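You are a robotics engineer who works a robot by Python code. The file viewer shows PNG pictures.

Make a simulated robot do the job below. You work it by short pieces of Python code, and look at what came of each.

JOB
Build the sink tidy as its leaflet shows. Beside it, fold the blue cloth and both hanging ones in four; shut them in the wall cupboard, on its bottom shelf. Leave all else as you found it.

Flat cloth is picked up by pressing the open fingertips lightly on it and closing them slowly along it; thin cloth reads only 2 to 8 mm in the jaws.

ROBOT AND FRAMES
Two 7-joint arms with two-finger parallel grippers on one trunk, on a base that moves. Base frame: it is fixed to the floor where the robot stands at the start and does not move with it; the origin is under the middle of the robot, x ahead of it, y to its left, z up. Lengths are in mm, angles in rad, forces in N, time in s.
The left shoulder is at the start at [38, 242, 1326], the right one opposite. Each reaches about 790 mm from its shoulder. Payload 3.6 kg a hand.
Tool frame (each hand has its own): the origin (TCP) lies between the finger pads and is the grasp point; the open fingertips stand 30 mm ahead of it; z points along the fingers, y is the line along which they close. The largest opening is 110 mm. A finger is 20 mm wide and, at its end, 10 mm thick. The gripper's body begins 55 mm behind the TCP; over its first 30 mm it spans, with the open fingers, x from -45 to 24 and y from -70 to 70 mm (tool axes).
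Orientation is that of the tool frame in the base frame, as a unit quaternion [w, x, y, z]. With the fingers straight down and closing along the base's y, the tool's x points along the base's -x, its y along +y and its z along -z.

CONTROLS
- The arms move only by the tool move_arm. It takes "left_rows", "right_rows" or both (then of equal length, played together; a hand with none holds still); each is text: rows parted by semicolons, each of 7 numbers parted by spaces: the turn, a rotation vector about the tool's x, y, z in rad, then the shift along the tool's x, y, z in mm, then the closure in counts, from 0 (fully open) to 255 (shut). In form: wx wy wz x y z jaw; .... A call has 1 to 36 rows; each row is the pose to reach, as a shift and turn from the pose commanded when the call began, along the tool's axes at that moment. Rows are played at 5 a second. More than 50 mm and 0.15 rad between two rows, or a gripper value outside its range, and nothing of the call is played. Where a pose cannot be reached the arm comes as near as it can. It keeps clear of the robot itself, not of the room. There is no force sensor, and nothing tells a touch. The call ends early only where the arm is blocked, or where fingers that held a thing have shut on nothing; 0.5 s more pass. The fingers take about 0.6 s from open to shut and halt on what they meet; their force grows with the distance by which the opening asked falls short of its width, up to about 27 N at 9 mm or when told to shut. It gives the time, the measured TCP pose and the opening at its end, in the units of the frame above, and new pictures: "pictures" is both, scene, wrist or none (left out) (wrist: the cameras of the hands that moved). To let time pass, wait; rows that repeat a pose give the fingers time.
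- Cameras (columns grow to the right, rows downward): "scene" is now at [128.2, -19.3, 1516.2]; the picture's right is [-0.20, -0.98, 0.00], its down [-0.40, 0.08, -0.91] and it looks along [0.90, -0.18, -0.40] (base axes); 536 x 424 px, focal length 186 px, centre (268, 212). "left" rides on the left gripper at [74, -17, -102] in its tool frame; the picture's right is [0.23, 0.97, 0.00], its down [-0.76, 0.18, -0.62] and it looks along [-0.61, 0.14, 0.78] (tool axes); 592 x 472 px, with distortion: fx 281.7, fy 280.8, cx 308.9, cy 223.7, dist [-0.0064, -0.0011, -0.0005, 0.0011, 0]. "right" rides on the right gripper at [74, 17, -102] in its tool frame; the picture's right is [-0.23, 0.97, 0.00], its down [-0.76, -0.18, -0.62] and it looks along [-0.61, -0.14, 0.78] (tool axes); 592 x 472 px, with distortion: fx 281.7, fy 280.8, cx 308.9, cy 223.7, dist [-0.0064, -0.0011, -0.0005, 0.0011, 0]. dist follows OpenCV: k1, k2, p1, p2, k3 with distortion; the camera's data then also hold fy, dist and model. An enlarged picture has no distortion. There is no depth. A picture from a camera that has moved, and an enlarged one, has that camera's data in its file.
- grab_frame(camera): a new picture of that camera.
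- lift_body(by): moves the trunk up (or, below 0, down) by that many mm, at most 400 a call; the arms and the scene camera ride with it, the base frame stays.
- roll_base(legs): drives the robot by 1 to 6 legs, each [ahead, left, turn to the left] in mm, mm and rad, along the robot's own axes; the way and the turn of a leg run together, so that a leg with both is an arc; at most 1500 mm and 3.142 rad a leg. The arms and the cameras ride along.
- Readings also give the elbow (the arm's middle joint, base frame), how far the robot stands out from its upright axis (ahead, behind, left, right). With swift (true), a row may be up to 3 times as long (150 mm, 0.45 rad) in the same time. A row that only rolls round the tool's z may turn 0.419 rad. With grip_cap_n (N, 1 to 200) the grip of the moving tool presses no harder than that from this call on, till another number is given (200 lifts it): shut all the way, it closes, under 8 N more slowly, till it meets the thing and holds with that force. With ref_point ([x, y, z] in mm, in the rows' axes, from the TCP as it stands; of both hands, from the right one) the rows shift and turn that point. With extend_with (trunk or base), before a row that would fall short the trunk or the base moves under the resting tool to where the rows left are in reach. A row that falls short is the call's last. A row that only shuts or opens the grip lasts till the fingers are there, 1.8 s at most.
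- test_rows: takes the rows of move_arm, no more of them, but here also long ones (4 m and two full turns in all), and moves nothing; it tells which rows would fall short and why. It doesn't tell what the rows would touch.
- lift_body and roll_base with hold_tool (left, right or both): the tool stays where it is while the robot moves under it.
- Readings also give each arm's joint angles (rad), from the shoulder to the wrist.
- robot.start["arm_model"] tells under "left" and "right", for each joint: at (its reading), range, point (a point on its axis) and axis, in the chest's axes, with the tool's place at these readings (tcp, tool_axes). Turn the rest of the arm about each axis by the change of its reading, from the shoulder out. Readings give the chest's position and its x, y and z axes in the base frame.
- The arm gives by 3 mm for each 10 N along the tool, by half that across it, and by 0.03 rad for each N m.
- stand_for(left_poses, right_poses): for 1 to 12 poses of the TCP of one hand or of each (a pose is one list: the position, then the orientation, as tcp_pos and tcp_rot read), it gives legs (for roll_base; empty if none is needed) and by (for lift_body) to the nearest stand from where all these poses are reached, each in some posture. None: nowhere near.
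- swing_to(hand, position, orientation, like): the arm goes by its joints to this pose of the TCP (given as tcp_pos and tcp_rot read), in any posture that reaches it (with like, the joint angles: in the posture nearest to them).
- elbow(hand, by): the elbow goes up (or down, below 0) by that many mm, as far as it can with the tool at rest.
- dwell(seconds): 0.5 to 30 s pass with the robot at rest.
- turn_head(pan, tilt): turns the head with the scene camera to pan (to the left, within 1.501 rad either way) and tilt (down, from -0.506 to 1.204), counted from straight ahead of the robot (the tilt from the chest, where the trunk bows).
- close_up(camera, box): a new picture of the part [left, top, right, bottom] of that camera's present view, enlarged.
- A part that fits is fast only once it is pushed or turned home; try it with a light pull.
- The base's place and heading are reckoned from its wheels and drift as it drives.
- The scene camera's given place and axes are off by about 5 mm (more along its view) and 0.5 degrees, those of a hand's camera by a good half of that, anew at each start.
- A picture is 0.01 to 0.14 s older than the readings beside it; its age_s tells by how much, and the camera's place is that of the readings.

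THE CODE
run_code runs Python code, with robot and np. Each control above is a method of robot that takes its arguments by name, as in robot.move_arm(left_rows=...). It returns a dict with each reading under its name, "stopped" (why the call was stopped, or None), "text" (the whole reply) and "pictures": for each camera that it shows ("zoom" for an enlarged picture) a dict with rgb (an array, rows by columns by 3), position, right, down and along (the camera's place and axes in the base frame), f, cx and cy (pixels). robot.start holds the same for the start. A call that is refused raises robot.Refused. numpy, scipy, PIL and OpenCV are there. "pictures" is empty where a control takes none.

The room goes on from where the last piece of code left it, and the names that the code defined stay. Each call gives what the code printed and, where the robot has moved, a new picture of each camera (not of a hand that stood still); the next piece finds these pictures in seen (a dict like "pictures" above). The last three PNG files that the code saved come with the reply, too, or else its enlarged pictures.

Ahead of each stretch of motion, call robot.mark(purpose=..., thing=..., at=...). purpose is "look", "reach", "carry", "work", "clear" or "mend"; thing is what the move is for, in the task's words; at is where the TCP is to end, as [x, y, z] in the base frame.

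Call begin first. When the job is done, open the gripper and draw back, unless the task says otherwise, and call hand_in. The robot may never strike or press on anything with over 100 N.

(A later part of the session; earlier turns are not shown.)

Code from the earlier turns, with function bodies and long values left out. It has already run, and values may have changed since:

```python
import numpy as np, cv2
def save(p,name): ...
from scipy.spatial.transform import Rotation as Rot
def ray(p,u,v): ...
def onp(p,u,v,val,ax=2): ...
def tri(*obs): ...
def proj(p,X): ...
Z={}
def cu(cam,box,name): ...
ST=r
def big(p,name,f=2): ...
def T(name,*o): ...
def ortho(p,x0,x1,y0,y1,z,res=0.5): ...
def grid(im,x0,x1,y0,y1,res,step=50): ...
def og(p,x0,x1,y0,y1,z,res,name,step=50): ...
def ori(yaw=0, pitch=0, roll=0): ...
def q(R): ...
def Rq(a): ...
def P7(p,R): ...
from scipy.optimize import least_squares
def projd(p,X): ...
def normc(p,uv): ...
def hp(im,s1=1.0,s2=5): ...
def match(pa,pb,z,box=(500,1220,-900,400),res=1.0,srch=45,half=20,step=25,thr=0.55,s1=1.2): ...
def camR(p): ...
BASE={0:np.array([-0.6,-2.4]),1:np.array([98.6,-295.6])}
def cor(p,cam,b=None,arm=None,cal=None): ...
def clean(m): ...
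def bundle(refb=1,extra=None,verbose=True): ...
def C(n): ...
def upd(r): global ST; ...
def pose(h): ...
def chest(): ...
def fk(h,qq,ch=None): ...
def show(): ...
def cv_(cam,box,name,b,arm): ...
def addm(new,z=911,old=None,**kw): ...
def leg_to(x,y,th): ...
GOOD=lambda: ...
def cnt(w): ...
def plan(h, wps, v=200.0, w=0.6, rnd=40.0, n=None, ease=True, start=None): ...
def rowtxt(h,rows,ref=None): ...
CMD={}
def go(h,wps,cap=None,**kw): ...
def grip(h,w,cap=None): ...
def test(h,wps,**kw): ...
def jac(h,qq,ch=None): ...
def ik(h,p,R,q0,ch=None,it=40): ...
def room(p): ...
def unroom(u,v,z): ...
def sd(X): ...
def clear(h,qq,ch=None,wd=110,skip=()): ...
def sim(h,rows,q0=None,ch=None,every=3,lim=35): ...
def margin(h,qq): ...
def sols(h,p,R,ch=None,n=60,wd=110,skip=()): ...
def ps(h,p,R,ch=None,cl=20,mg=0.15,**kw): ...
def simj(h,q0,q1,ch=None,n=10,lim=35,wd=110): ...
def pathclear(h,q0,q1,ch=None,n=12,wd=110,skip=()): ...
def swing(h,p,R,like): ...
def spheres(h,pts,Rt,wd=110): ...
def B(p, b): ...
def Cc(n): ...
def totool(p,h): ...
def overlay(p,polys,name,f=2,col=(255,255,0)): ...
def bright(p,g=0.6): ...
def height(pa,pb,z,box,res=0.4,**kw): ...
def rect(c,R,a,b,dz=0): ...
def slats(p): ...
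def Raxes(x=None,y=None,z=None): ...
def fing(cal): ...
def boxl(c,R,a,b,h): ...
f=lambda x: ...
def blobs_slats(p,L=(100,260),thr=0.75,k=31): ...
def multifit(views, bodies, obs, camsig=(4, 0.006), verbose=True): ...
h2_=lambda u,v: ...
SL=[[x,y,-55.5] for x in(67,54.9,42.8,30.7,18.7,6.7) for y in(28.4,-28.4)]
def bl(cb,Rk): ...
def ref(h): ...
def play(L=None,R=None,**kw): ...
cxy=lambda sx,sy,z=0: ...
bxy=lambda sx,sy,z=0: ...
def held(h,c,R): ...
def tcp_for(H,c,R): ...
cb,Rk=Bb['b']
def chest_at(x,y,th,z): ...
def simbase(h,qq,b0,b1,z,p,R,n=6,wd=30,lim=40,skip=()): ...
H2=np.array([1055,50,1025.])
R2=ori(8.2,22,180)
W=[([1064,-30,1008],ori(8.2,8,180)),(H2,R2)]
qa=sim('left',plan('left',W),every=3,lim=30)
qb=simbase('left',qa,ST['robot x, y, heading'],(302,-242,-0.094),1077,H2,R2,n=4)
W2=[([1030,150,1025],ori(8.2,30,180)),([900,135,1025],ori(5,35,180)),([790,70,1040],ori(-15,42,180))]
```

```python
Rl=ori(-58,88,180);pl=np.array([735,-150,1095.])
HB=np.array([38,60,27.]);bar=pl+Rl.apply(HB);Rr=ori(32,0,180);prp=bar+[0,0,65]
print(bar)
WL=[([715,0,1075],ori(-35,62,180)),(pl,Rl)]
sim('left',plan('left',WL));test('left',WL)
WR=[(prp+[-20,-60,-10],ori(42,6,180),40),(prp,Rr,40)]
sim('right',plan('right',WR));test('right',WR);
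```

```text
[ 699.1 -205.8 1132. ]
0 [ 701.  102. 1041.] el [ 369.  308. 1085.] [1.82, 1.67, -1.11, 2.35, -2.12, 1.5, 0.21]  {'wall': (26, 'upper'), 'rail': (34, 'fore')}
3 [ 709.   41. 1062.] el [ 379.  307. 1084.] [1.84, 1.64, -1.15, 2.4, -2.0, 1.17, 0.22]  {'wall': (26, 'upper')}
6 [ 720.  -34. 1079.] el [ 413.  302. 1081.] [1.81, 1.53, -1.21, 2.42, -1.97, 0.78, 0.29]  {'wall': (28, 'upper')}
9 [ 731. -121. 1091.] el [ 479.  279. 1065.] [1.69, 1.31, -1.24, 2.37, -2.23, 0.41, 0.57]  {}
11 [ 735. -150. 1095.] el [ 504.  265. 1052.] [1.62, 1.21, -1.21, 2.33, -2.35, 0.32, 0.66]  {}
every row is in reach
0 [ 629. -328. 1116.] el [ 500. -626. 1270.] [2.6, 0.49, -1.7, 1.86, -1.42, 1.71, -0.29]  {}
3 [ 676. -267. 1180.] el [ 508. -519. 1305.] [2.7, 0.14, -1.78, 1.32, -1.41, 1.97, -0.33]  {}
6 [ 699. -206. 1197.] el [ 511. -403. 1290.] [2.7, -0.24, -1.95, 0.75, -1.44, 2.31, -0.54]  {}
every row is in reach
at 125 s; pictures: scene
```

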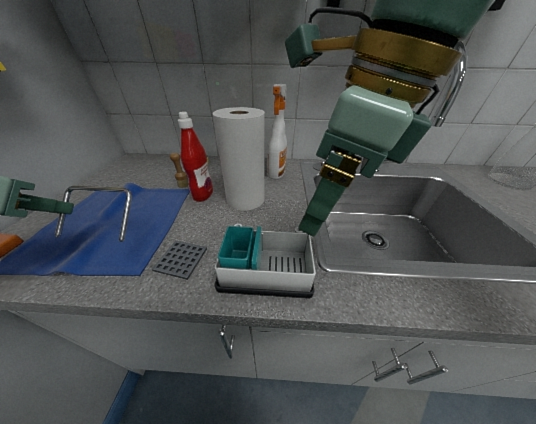

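```python
pl=np.array([728,-180,1078.]);bar=pl+Rl.apply(HB);prp=bar+[0,0,62]
WL=[([715,-10,1070],ori(-35,62,180)),(pl,Rl)]
L=plan('left',WL,v=200,w=0.7)
Rr_=plan('right',[(prp+[-25,-70,-5],ori(42,6,180),40),(prp,Rr,40)],n=len(L)-2)
sim('left',L,every=20)
robot.mark(purpose='carry',thing='handle',at=pl.tolist())
play(L=L,R=Rr_);show()
cv_('right',[150,0,470,260],'r13a',7,'R11');cv_('scene',[190,70,330,200],'z1',7,'s10');cv_('left',[230,40,592,330],'l22a',7,'L19')
t,R=pose('left')
a_=np.linspace(0,np.pi/2,6)
HM=np.r_[[[0,60,-92]],np.c_[0*a_,50+10*np.cos(a_),-10+10*np.sin(a_)],np.c_[0*a_,-50-10*np.sin(a_),-10+10*np.cos(a_)],[[0,-60,-92]]]  # x normal, y along bar (left), z up; origin bar centre
Rh=R*Raxes(x=np.array([0,0,1.]),z=np.array([1.,0,0]));ch_=t+R.apply(HB)
for n,nm in(('r13a','a'),('z1','b'),('l22a','c')): overlay(bright(Cc(n),0.8),[ch_+Rh.apply(HM)],nm)
```

```text
0 [ 701.  101. 1041.] el [ 369.  308. 1085.] [1.82, 1.67, -1.11, 2.36, -2.13, 1.5, 0.21]  {'wall': (26, 'upper'), 'rail': (34, 'fore')}
10 [ 728. -180. 1078.] el [ 527.  248. 1035.] [1.54, 1.11, -1.18, 2.36, -2.66, 0.43, 0.85]  {}
left [ 727.6 -179.2 1077.7] z [0.528, -0.849, -0.031] y [-0.849, -0.528, 0.003] w 6.6 elbow [525.9, 248.1, 1028.9] q [1.5, 1.11, -1.14, 2.36, -2.64, 0.43, 0.82]
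right [ 692.4 -235.7 1176.8] z [0.0, 0.0, -1.0] y [0.531, -0.848, 0.0] w 40.7 elbow [516.1, -455.9, 1297.0] q [2.68, -0.07, -1.87, 1.04, -1.43, 2.16, -0.35]
t 128.1 base [207.5, -236.9, -0.092] chest [304.3, -243.3, 1077.0] bow 0.267 trunk [-190.0, 573.0] out [570.0, 330.0, 580.0, 300.0] head [0.051, 0.702]
at 128 s; pictures: scene, right, left, a.png, b.png, c.png
```

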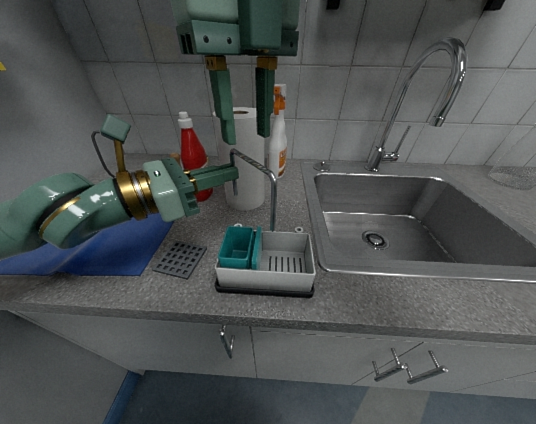

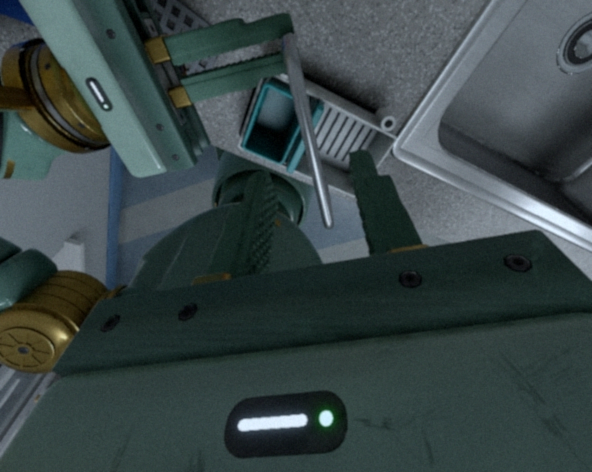

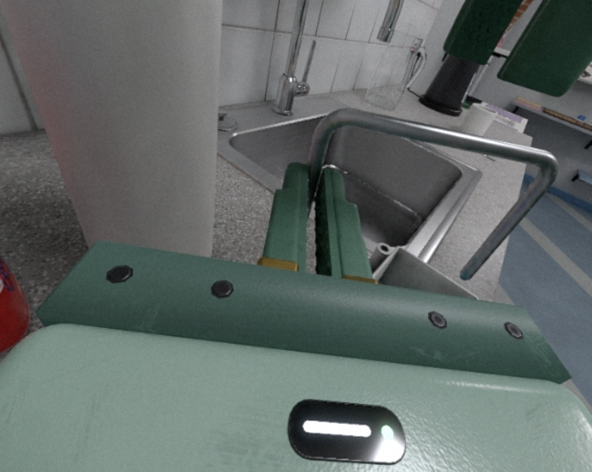

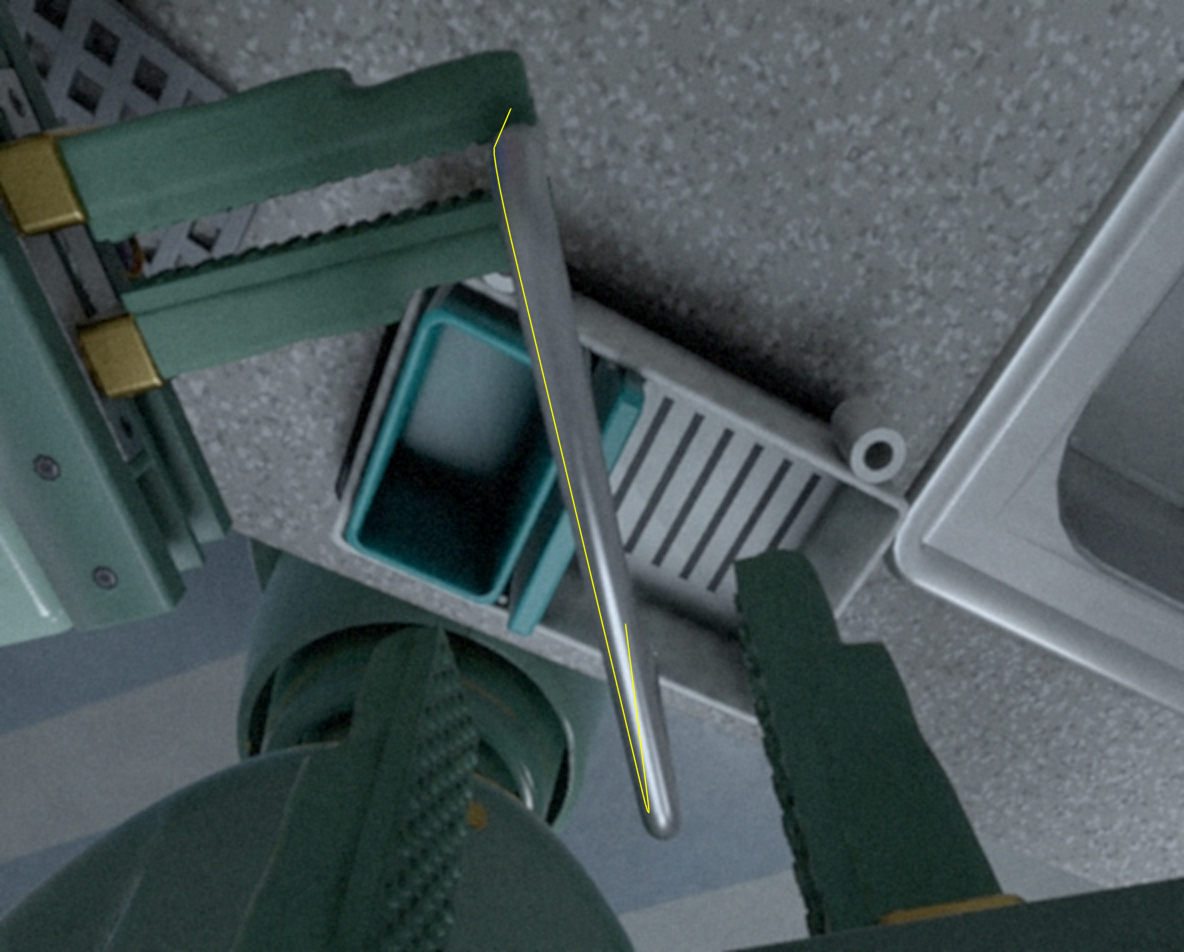

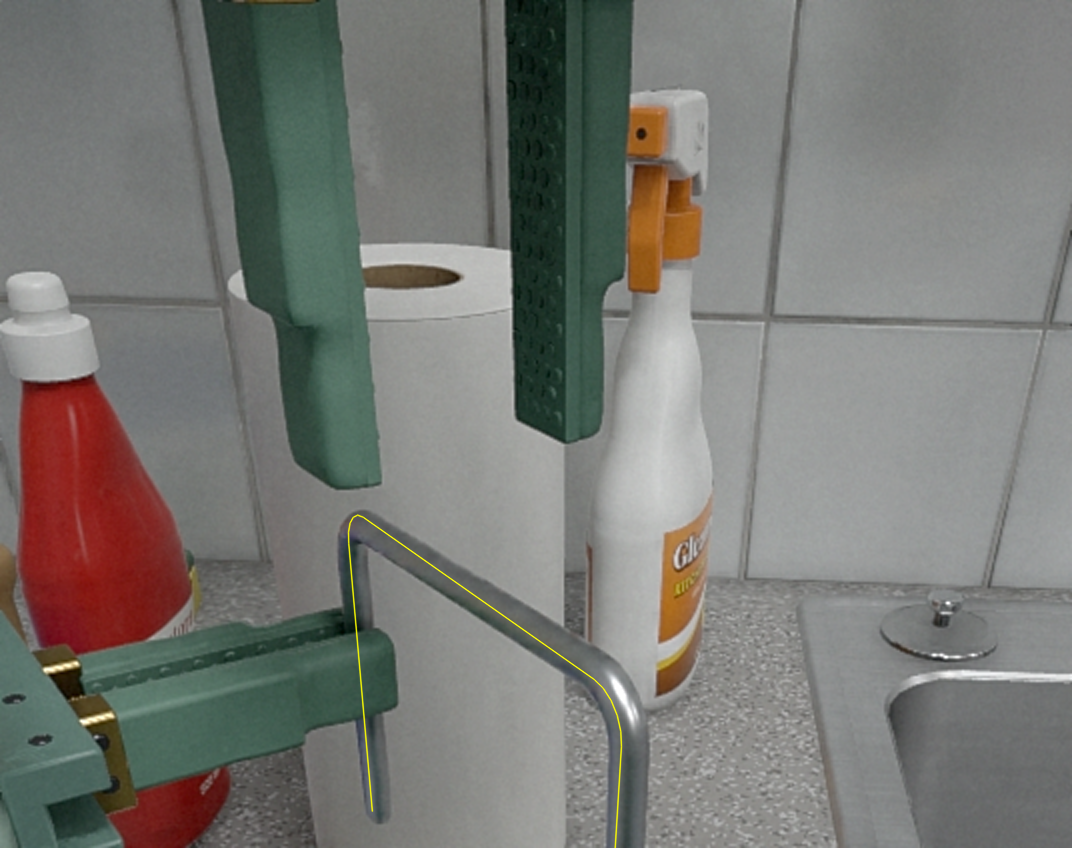

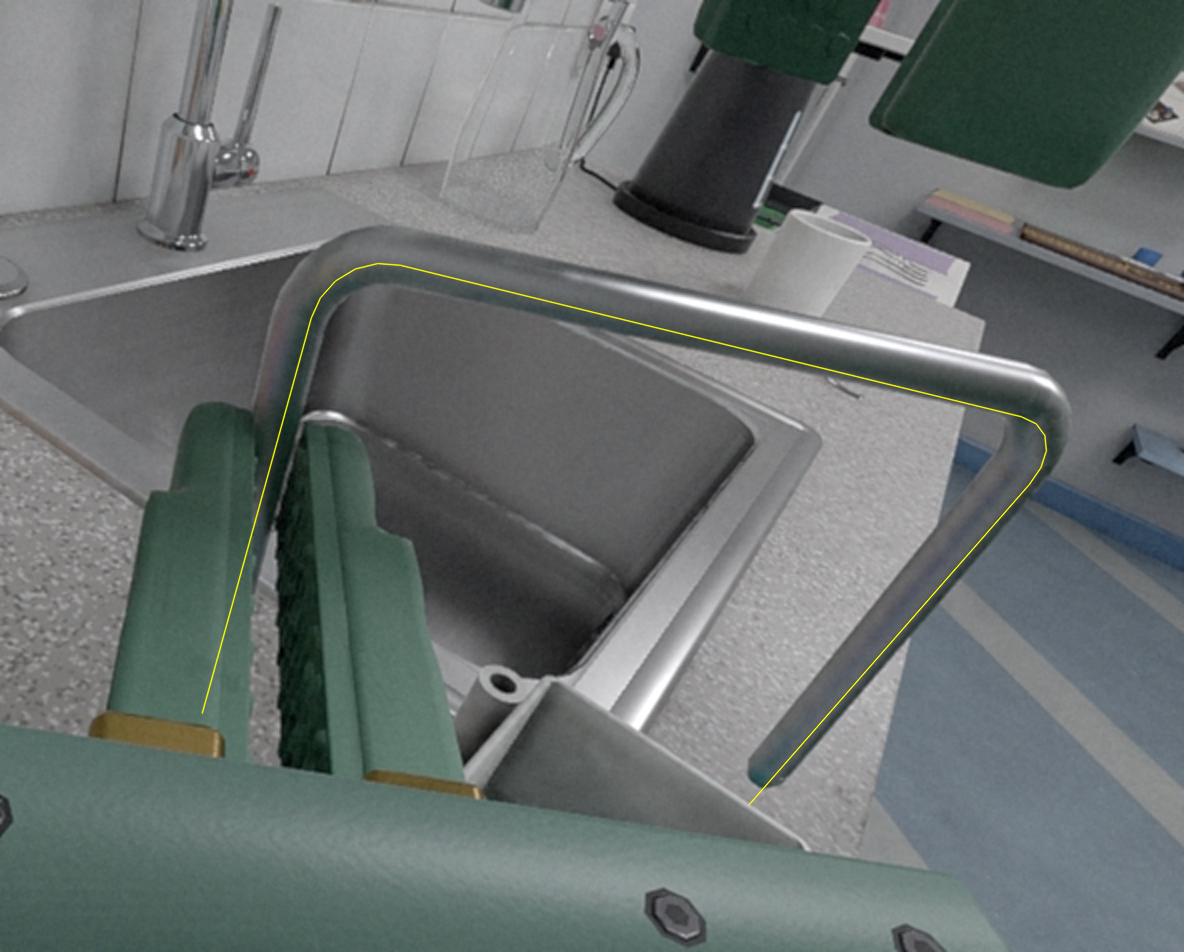

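```python
pr=ch_+Rr.apply([0,2.8,0])+[0,0,16.5]
robot.mark(purpose='reach',thing='handle',at=pr.tolist())
go('right',[(pr+[0,0,22],Rr,28),(pr,Rr,22)],v=90)
grip('right',0,cap=200)
robot.mark(purpose='clear',thing='handle',at=[700,-60,1085])
grip('left',30)
go('left',[(pl-Rl.apply([0,0,40]),Rl,36),([700,-50,1085],ori(-70,62,180),50)],v=180,w=0.7,rnd=15);show()
cv_('scene',[200,150,330,300],'z2',7,'s10');big(Z['z2'],'a')
```

```text
right width 6.6
left width 30.6
left [ 699.7  -49.2 1085.3] z [0.306, -0.83, -0.466] y [-0.938, -0.346, -0.001] w 49.5 elbow [437.1, 295.0, 1087.8] q [1.98, 1.45, -1.36, 2.17, -1.17, 0.99, -0.75]
right [ 693.1 -237.1 1131.9] z [-0.001, -0.002, -1.0] y [0.532, -0.847, 0.001] w 6.6 elbow [532.0, -475.1, 1283.1] q [2.61, -0.01, -1.84, 1.21, -1.43, 2.01, -0.18]
t 132.6 base [207.5, -236.9, -0.092] chest [304.1, -243.3, 1077.0] bow 0.267 trunk [-190.0, 573.0] out [570.0, 330.0, 620.0, 300.0] head [0.051, 0.702]
at 133 s; pictures: scene, right, left, a.png
```

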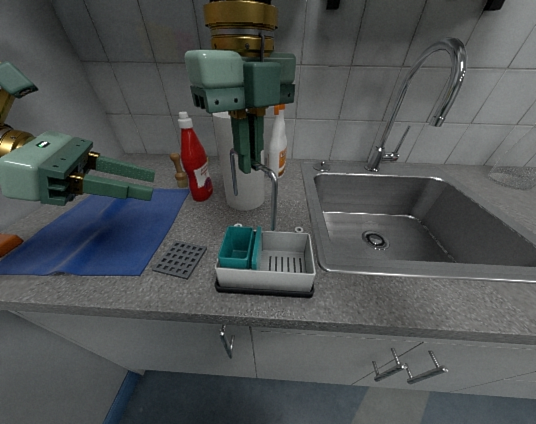

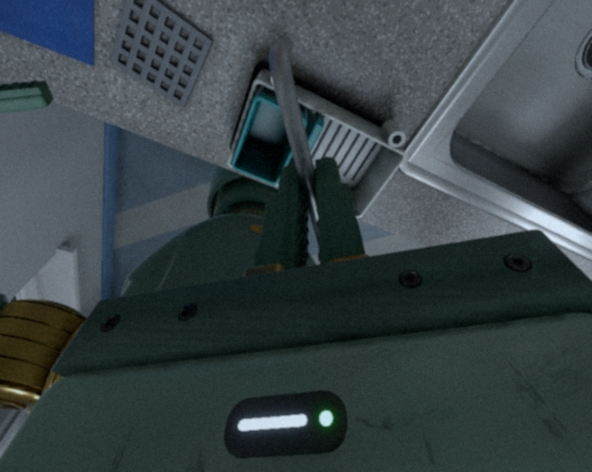

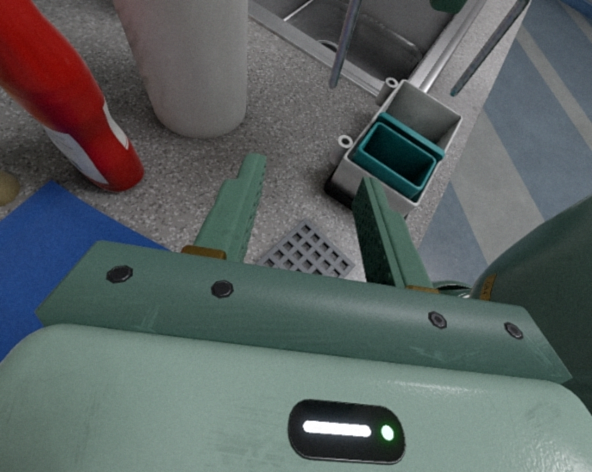

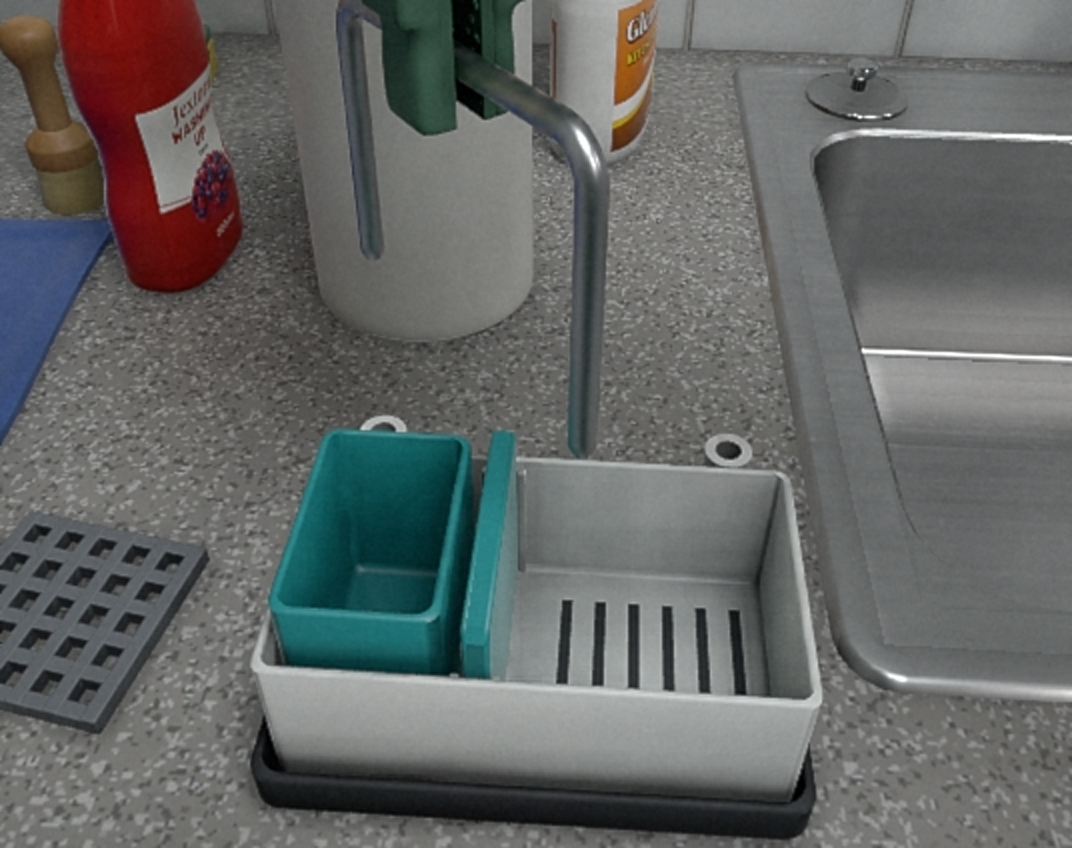

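```python
Rh2=ori(83.8,0,180);Sh=np.array([698.5,-262,1085.])
robot.mark(purpose='carry',thing='handle',at=Sh.tolist())
go('right',[(Sh+[0,0,22],Rh2),(Sh,Rh2)],v=100,w=0.7,rnd=10);show()
cv_('scene',[225,200,315,272],'z3',7,'s10');cv_('left',[310,45,430,175],'l23a',7,'L20');cv_('right',[230,0,380,170],'r14a',7,'R12')
big(Z['z3'],'a');big(bright(Z['l23a']),'b');big(bright(Z['r14a']),'c')
```

```text
left [ 700.   -49.5 1085. ] z [0.306, -0.83, -0.466] y [-0.938, -0.346, -0.001] w 49.5 elbow [438.0, 294.0, 1088.0] q [1.98, 1.45, -1.36, 2.17, -1.17, 0.99, -0.75]
right [ 698.3 -261.6 1085.3] z [-0.002, -0.004, -1.0] y [0.994, -0.107, -0.001] w 6.6 elbow [549.0, -508.9, 1260.8] q [2.51, 0.09, -1.81, 1.38, -1.5, 1.9, -0.96]
t 134.9 base [207.6, -236.9, -0.092] chest [304.3, -243.3, 1077.0] bow 0.267 trunk [-190.0, 573.0] out [540.0, 330.0, 620.0, 310.0] head [0.051, 0.702]
at 135 s; pictures: scene, right, a.png, b.png, c.png
```

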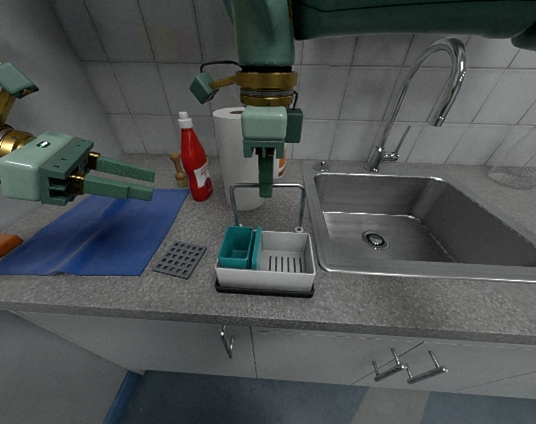

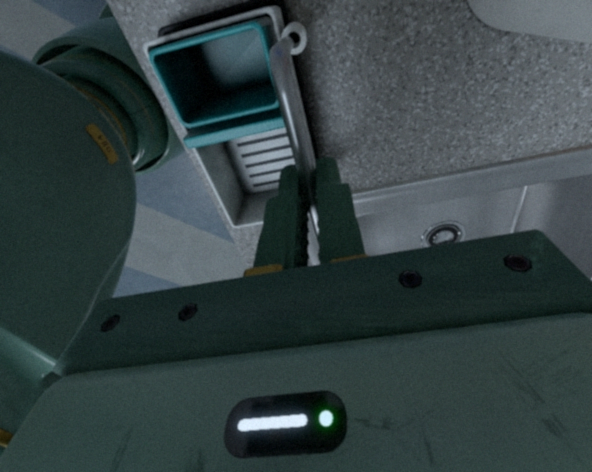

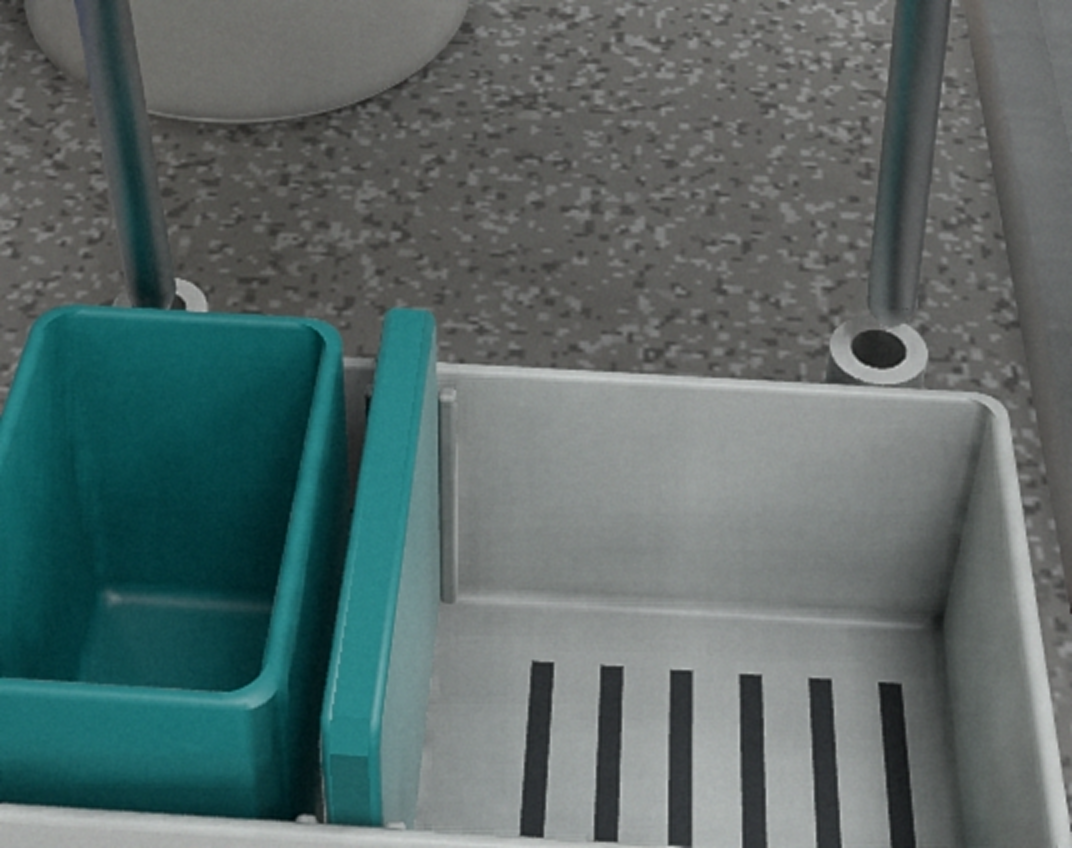

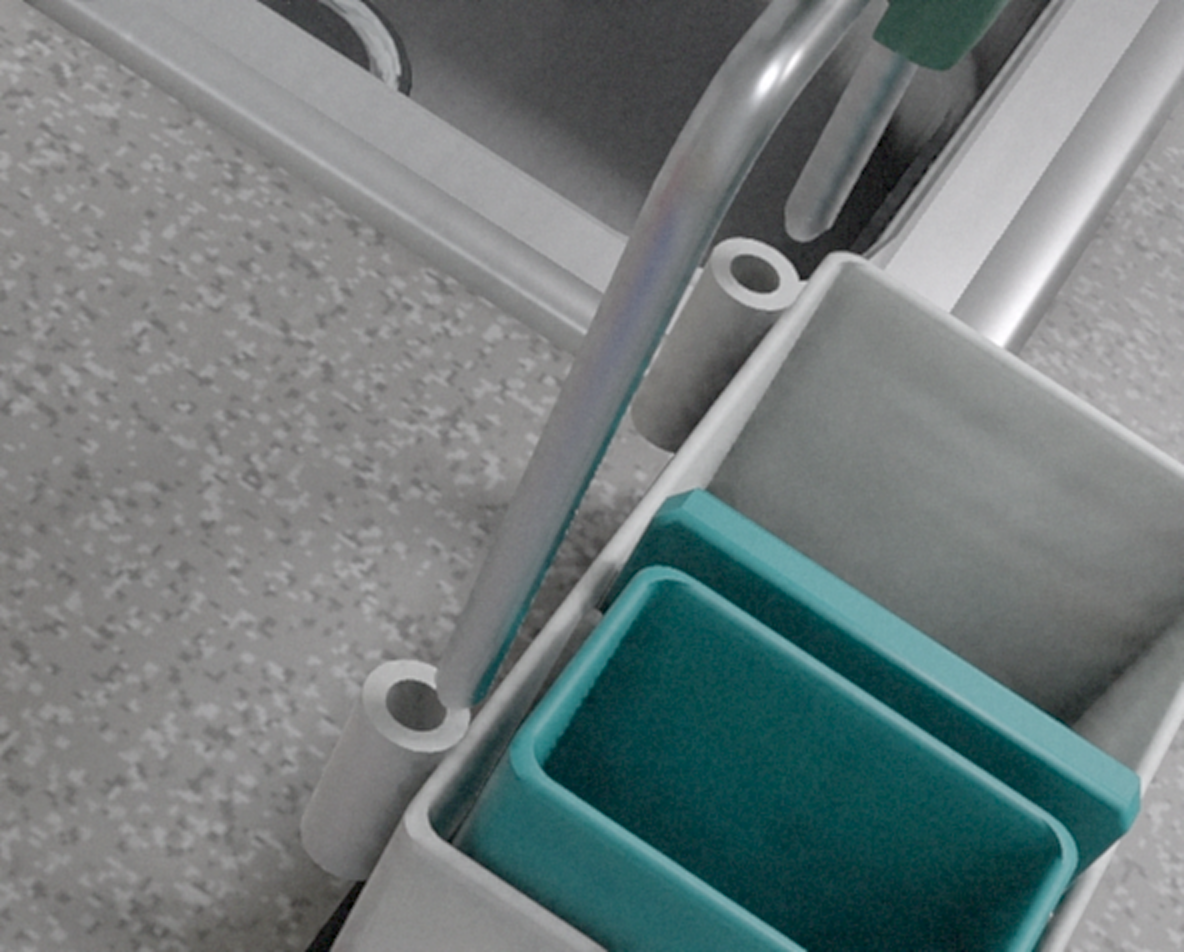

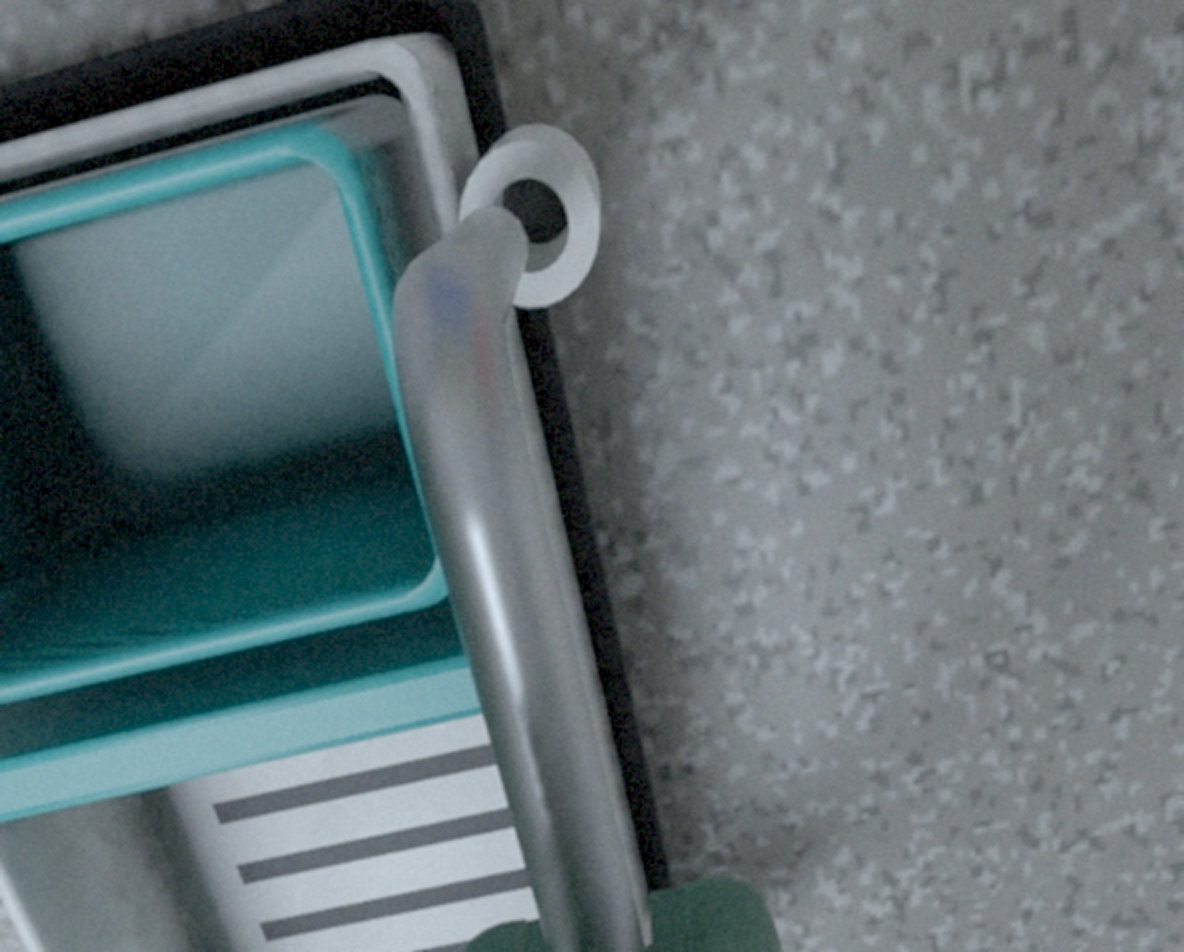

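```python
def multifit(views,bodies,obs,camsig=(4,0.006),verbose=True):
    vn=list(views);bn=list(bodies)
    def un(x):
        Vv={vn[0]:views[vn[0]]}
        for i,n in enumerate(vn[1:]):
            d=x[6*i:6*i+6];p=dict(views[n]);Rm=Rot.from_rotvec(d[3:]*camsig[1]).as_matrix();p['position']=p['position']+d[:3]*camsig[0]
            for k in('right','down','along'): p[k]=Rm@p[k]
            Vv[n]=p
        Bb={}
        for i,n in enumerate(bn):
            d=x[6*(len(vn)-1+i):][:6];c,R,sp,sr=bodies[n];Bb[n]=(c+d[:3]*sp,Rot.from_rotvec(d[3:]*sr)*R)
        return Vv,Bb
    def f(x):
        Vv,Bb=un(x);out=[]
        for o in obs:
            uv=projd(Vv[o[0]],Bb[o[1]][0]+Bb[o[1]][1].apply(o[2]));sg=o[4] if len(o)>4 else 1
            if len(uv)==1: out.append((uv[0]-o[3])/sg)
            else: d=uv[1]-uv[0];d/=np.linalg.norm(d);e=np.array(o[3])-uv[0];out.append([(d[0]*e[1]-d[1]*e[0])/sg,0])
        return np.concatenate(out+[x])
    r=least_squares(f,np.zeros(6*(len(vn)-1+len(bn))),loss='soft_l1',f_scale=1.5);Vv,Bb=un(r.x)
    if verbose:
        e=r.fun[:2*len(obs)].reshape(-1,2);print('rms',np.sqrt((e**2).mean()).round(2),[(o[0],o[1],np.round(o[2]).tolist(),e[i].round(1).tolist()) for i,o in enumerate(obs) if np.abs(e[i]).max()>2.2])
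    return Vv,Bb
SK=[[-60,53,0],[60,53,0]]
LL=[[0,60,-20],[0,60,-88]];LR=[[0,-60,-20],[0,-60,-88]]
obs=[('s','b',SK[1],h2_(879,349),.5),('s','b',SK[0],h2_(160,304),2),('s','b',SL[0],h2_(890,684),1.5),('s','b',SL[10],h2_(543,662),1.5),('s','b',bxy(1,1),h2_(999,401),2)]
obs+=[('l','b',SK[0],h2_(417,705),.5),('l','b',SK[1],h2_(755,273),.5),('l','b',bxy(-1,1),h2_(411,822),2),('l','b',bxy(1,1),h2_(838,254),2)]
obs+=[('r','b',SK[0],h2_(530,226),.7),('r','b',SL[11],h2_(216,814),1.5),('r','b',SL[9],h2_(241,875),1.5),('r','b',SL[7],h2_(263,933),1.5)]
obs+=[('s','h',LL,h2_(106,20)),('s','h',LL,h2_(147,260),.6),('s','h',LR,h2_(922.5,20)),('s','h',LR,h2_(893,290),.6),('s','h',[0,-60,-88],h2_(892,304),1.5)]
obs+=[('l','h',LL,h2_(648,285),1.5),('l','h',LL,h2_(470,670),.7),('l','h',[0,60,-88],h2_(464,686),1.5),('l','h',LR,h2_(885,70),1.5),('l','h',[0,-60,-88],h2_(810,219))]
obs+=[('r','h',[0,60,-88],h2_(495,243),1.5),('r','h',[[0,50,0],[0,-50,0]],h2_(596,900),1.5),('r','h',[[0,50,0],[0,-50,0]],h2_(467,400),1.5)]
tR,RR=pose('right')
Vv,Bb=multifit({'r':Cc('r14a'),'s':Cc('z3'),'l':Cc('l23a')},{'b':(cb,Rk,5,np.array([.004,.004,.03])),'h':(tR+RR.apply([0,0,16.5]),Rot.from_euler('z',-6.2,degrees=True),np.array([1,4,3]),np.array([.04,.04,.02]))},obs)
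cb,Rk=Bb['b'];ch_,Rh=Bb['h'];print(cb,Rk.as_euler('ZYX',degrees=True),ch_,Rh.as_euler('ZYX',degrees=True))
print('tips rel sockets',Rk.inv().apply(ch_+Rh.apply([[0,60,-90],[0,-60,-90]])-cb)-SK)
a=np.linspace(0,2*np.pi,20)
def hl(c,R): return [c+R.apply(HM[1:-1])]+[c+R.apply(np.c_[3.5*np.cos(a),y+3.5*np.sin(a),0*a+z]) for y in(60,-60) for z in(-88,-70,-50,-25)]
for n,nm in zip('slr','abc'): overlay(bright(Vv[n],0.8),bl(cb,Rk)+hl(ch_,Rh),nm)
```

```text
rms 1.57 [('s', 'b', [-60, 53, 0], [-0.1, 3.1]), ('r', 'b', [-60, 53, 0], [2.3, 0.5]), ('r', 'b', [7.0, -28.0, -56.0], [-3.7, -4.4]), ('r', 'b', [19.0, -28.0, -56.0], [-2.3, -3.3]), ('r', 'b', [31.0, -28.0, -56.0], [-0.3, -2.3]), ('r', 'h', [[0, 50, 0], [0, -50, 0]], [-5.6, 0.0])]
[ 650.9 -263.4  988.7] [-93.2  -0.5   0. ] [ 703.5 -261.2 1086.5] [-3.1  2.1 -3.3]
tips rel sockets [[ 0.1 -4.1  5.1]
 [-0.  -3.5 10.9]]
at 135 s; pictures: a.png, b.png, c.png
```

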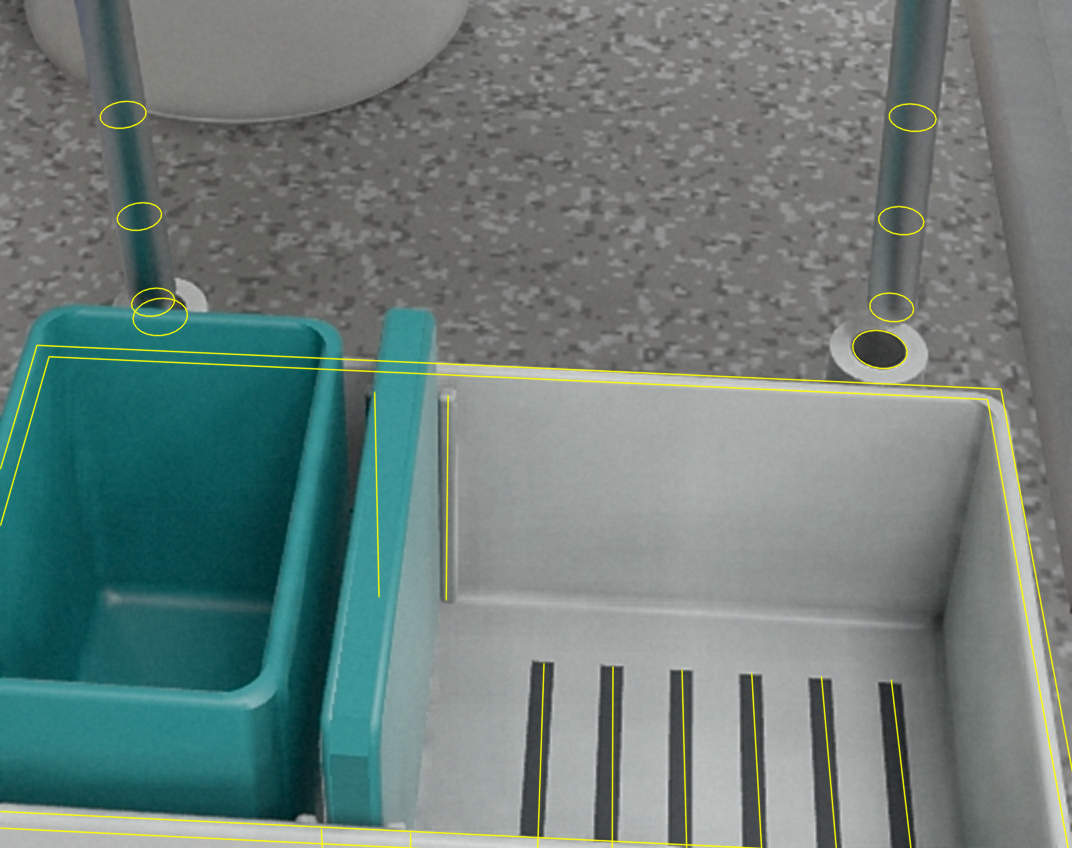

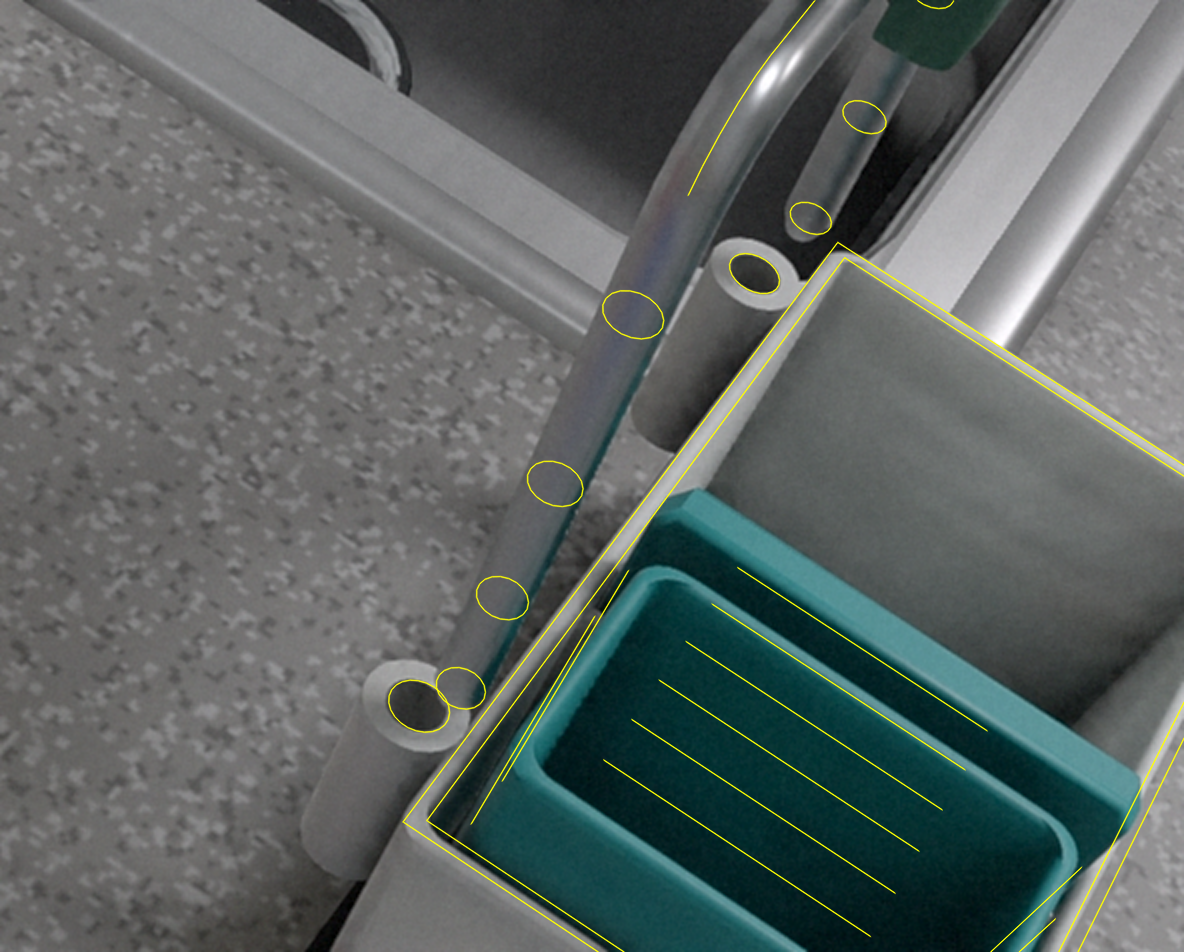

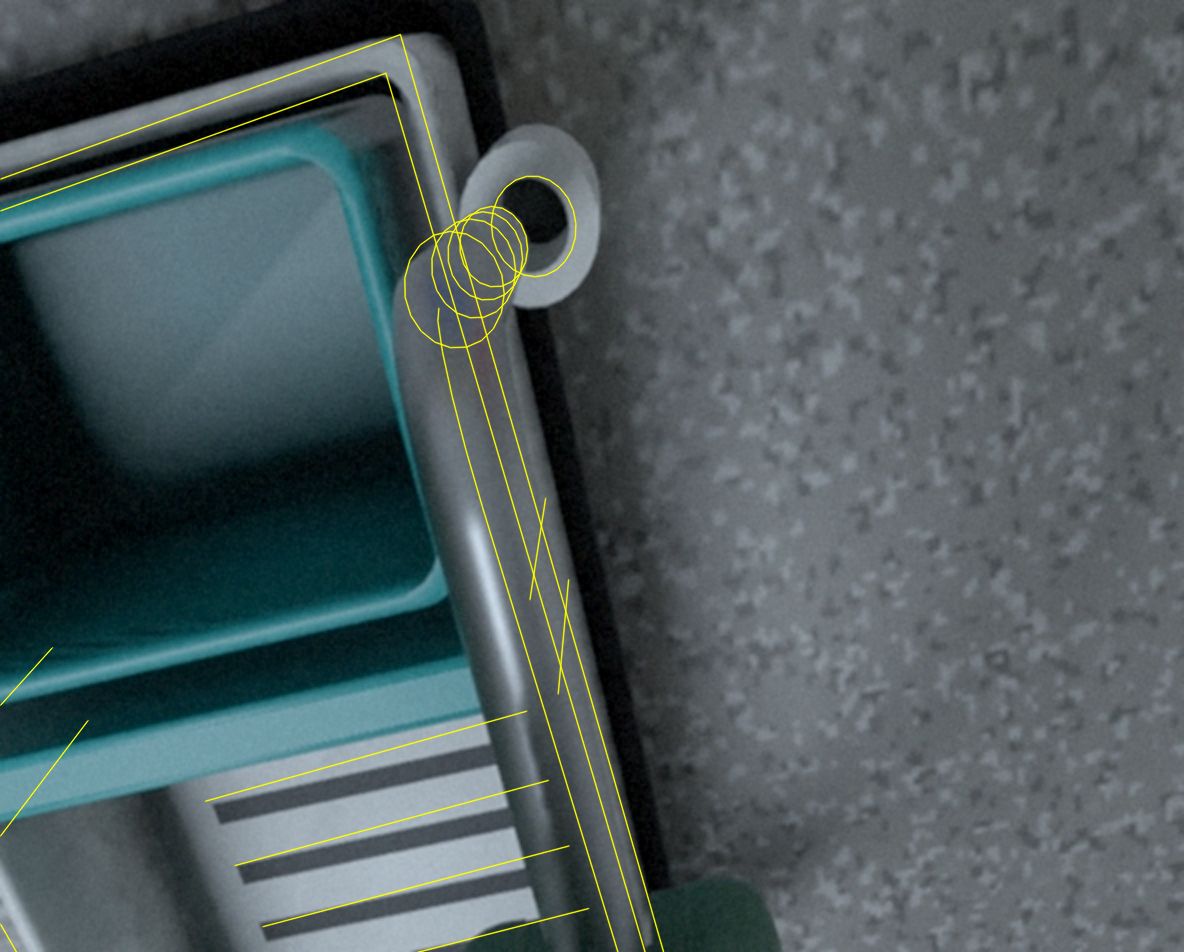

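```python
obs=[o for o in obs if not(o[0]=='r' and o[1]=='b' and np.array(o[2])[2]<-50)]
obs+=[('r','b',SL[9],h2_(216,814),1.5),('r','b',SL[7],h2_(241,875),1.5),('r','b',SL[5],h2_(263,933),1.5)]
Vv,Bb=multifit({'r':Cc('r14a'),'s':Cc('z3'),'l':Cc('l23a')},{'b':(np.array([646,-256,970.]),Rot.from_euler('z',-96.2,degrees=True),5,np.array([.004,.004,.03])),'h':(tR+RR.apply([0,0,16.5]),Rot.from_euler('z',-6.2,degrees=True),np.array([1,4,3]),np.array([.04,.04,.02]))},obs)
cb,Rk=Bb['b'];ch_,Rh=Bb['h'];print(cb,Rk.as_euler('ZYX',degrees=True),ch_,Rh.as_euler('ZYX',degrees=True))
print('tips rel sockets',Rk.inv().apply(ch_+Rh.apply([[0,60,-90],[0,-60,-90]])-cb)-SK)
def hl(c,R): return [c+R.apply(HM[1:-1])]+[c+R.apply(np.c_[3.9*np.cos(a),y+3.9*np.sin(a),0*a+z]) for y in(60,-60) for z in(-88,-70,-50,-25)]
for n,nm in zip('slr','abc'): overlay(bright(Vv[n],0.8),bl(cb,Rk)+hl(ch_,Rh),nm)
```

```text
rms 0.58 []
[ 646.7 -261.5  971.9] [-96.2  -0.   -0.1] [ 699.7 -263.6 1070. ] [-5.8  2.4 -2.5]
tips rel sockets [[ 0.3 -4.4  5.8]
 [ 0.2 -3.2 10.8]]
at 135 s; pictures: a.png, b.png, c.png
```

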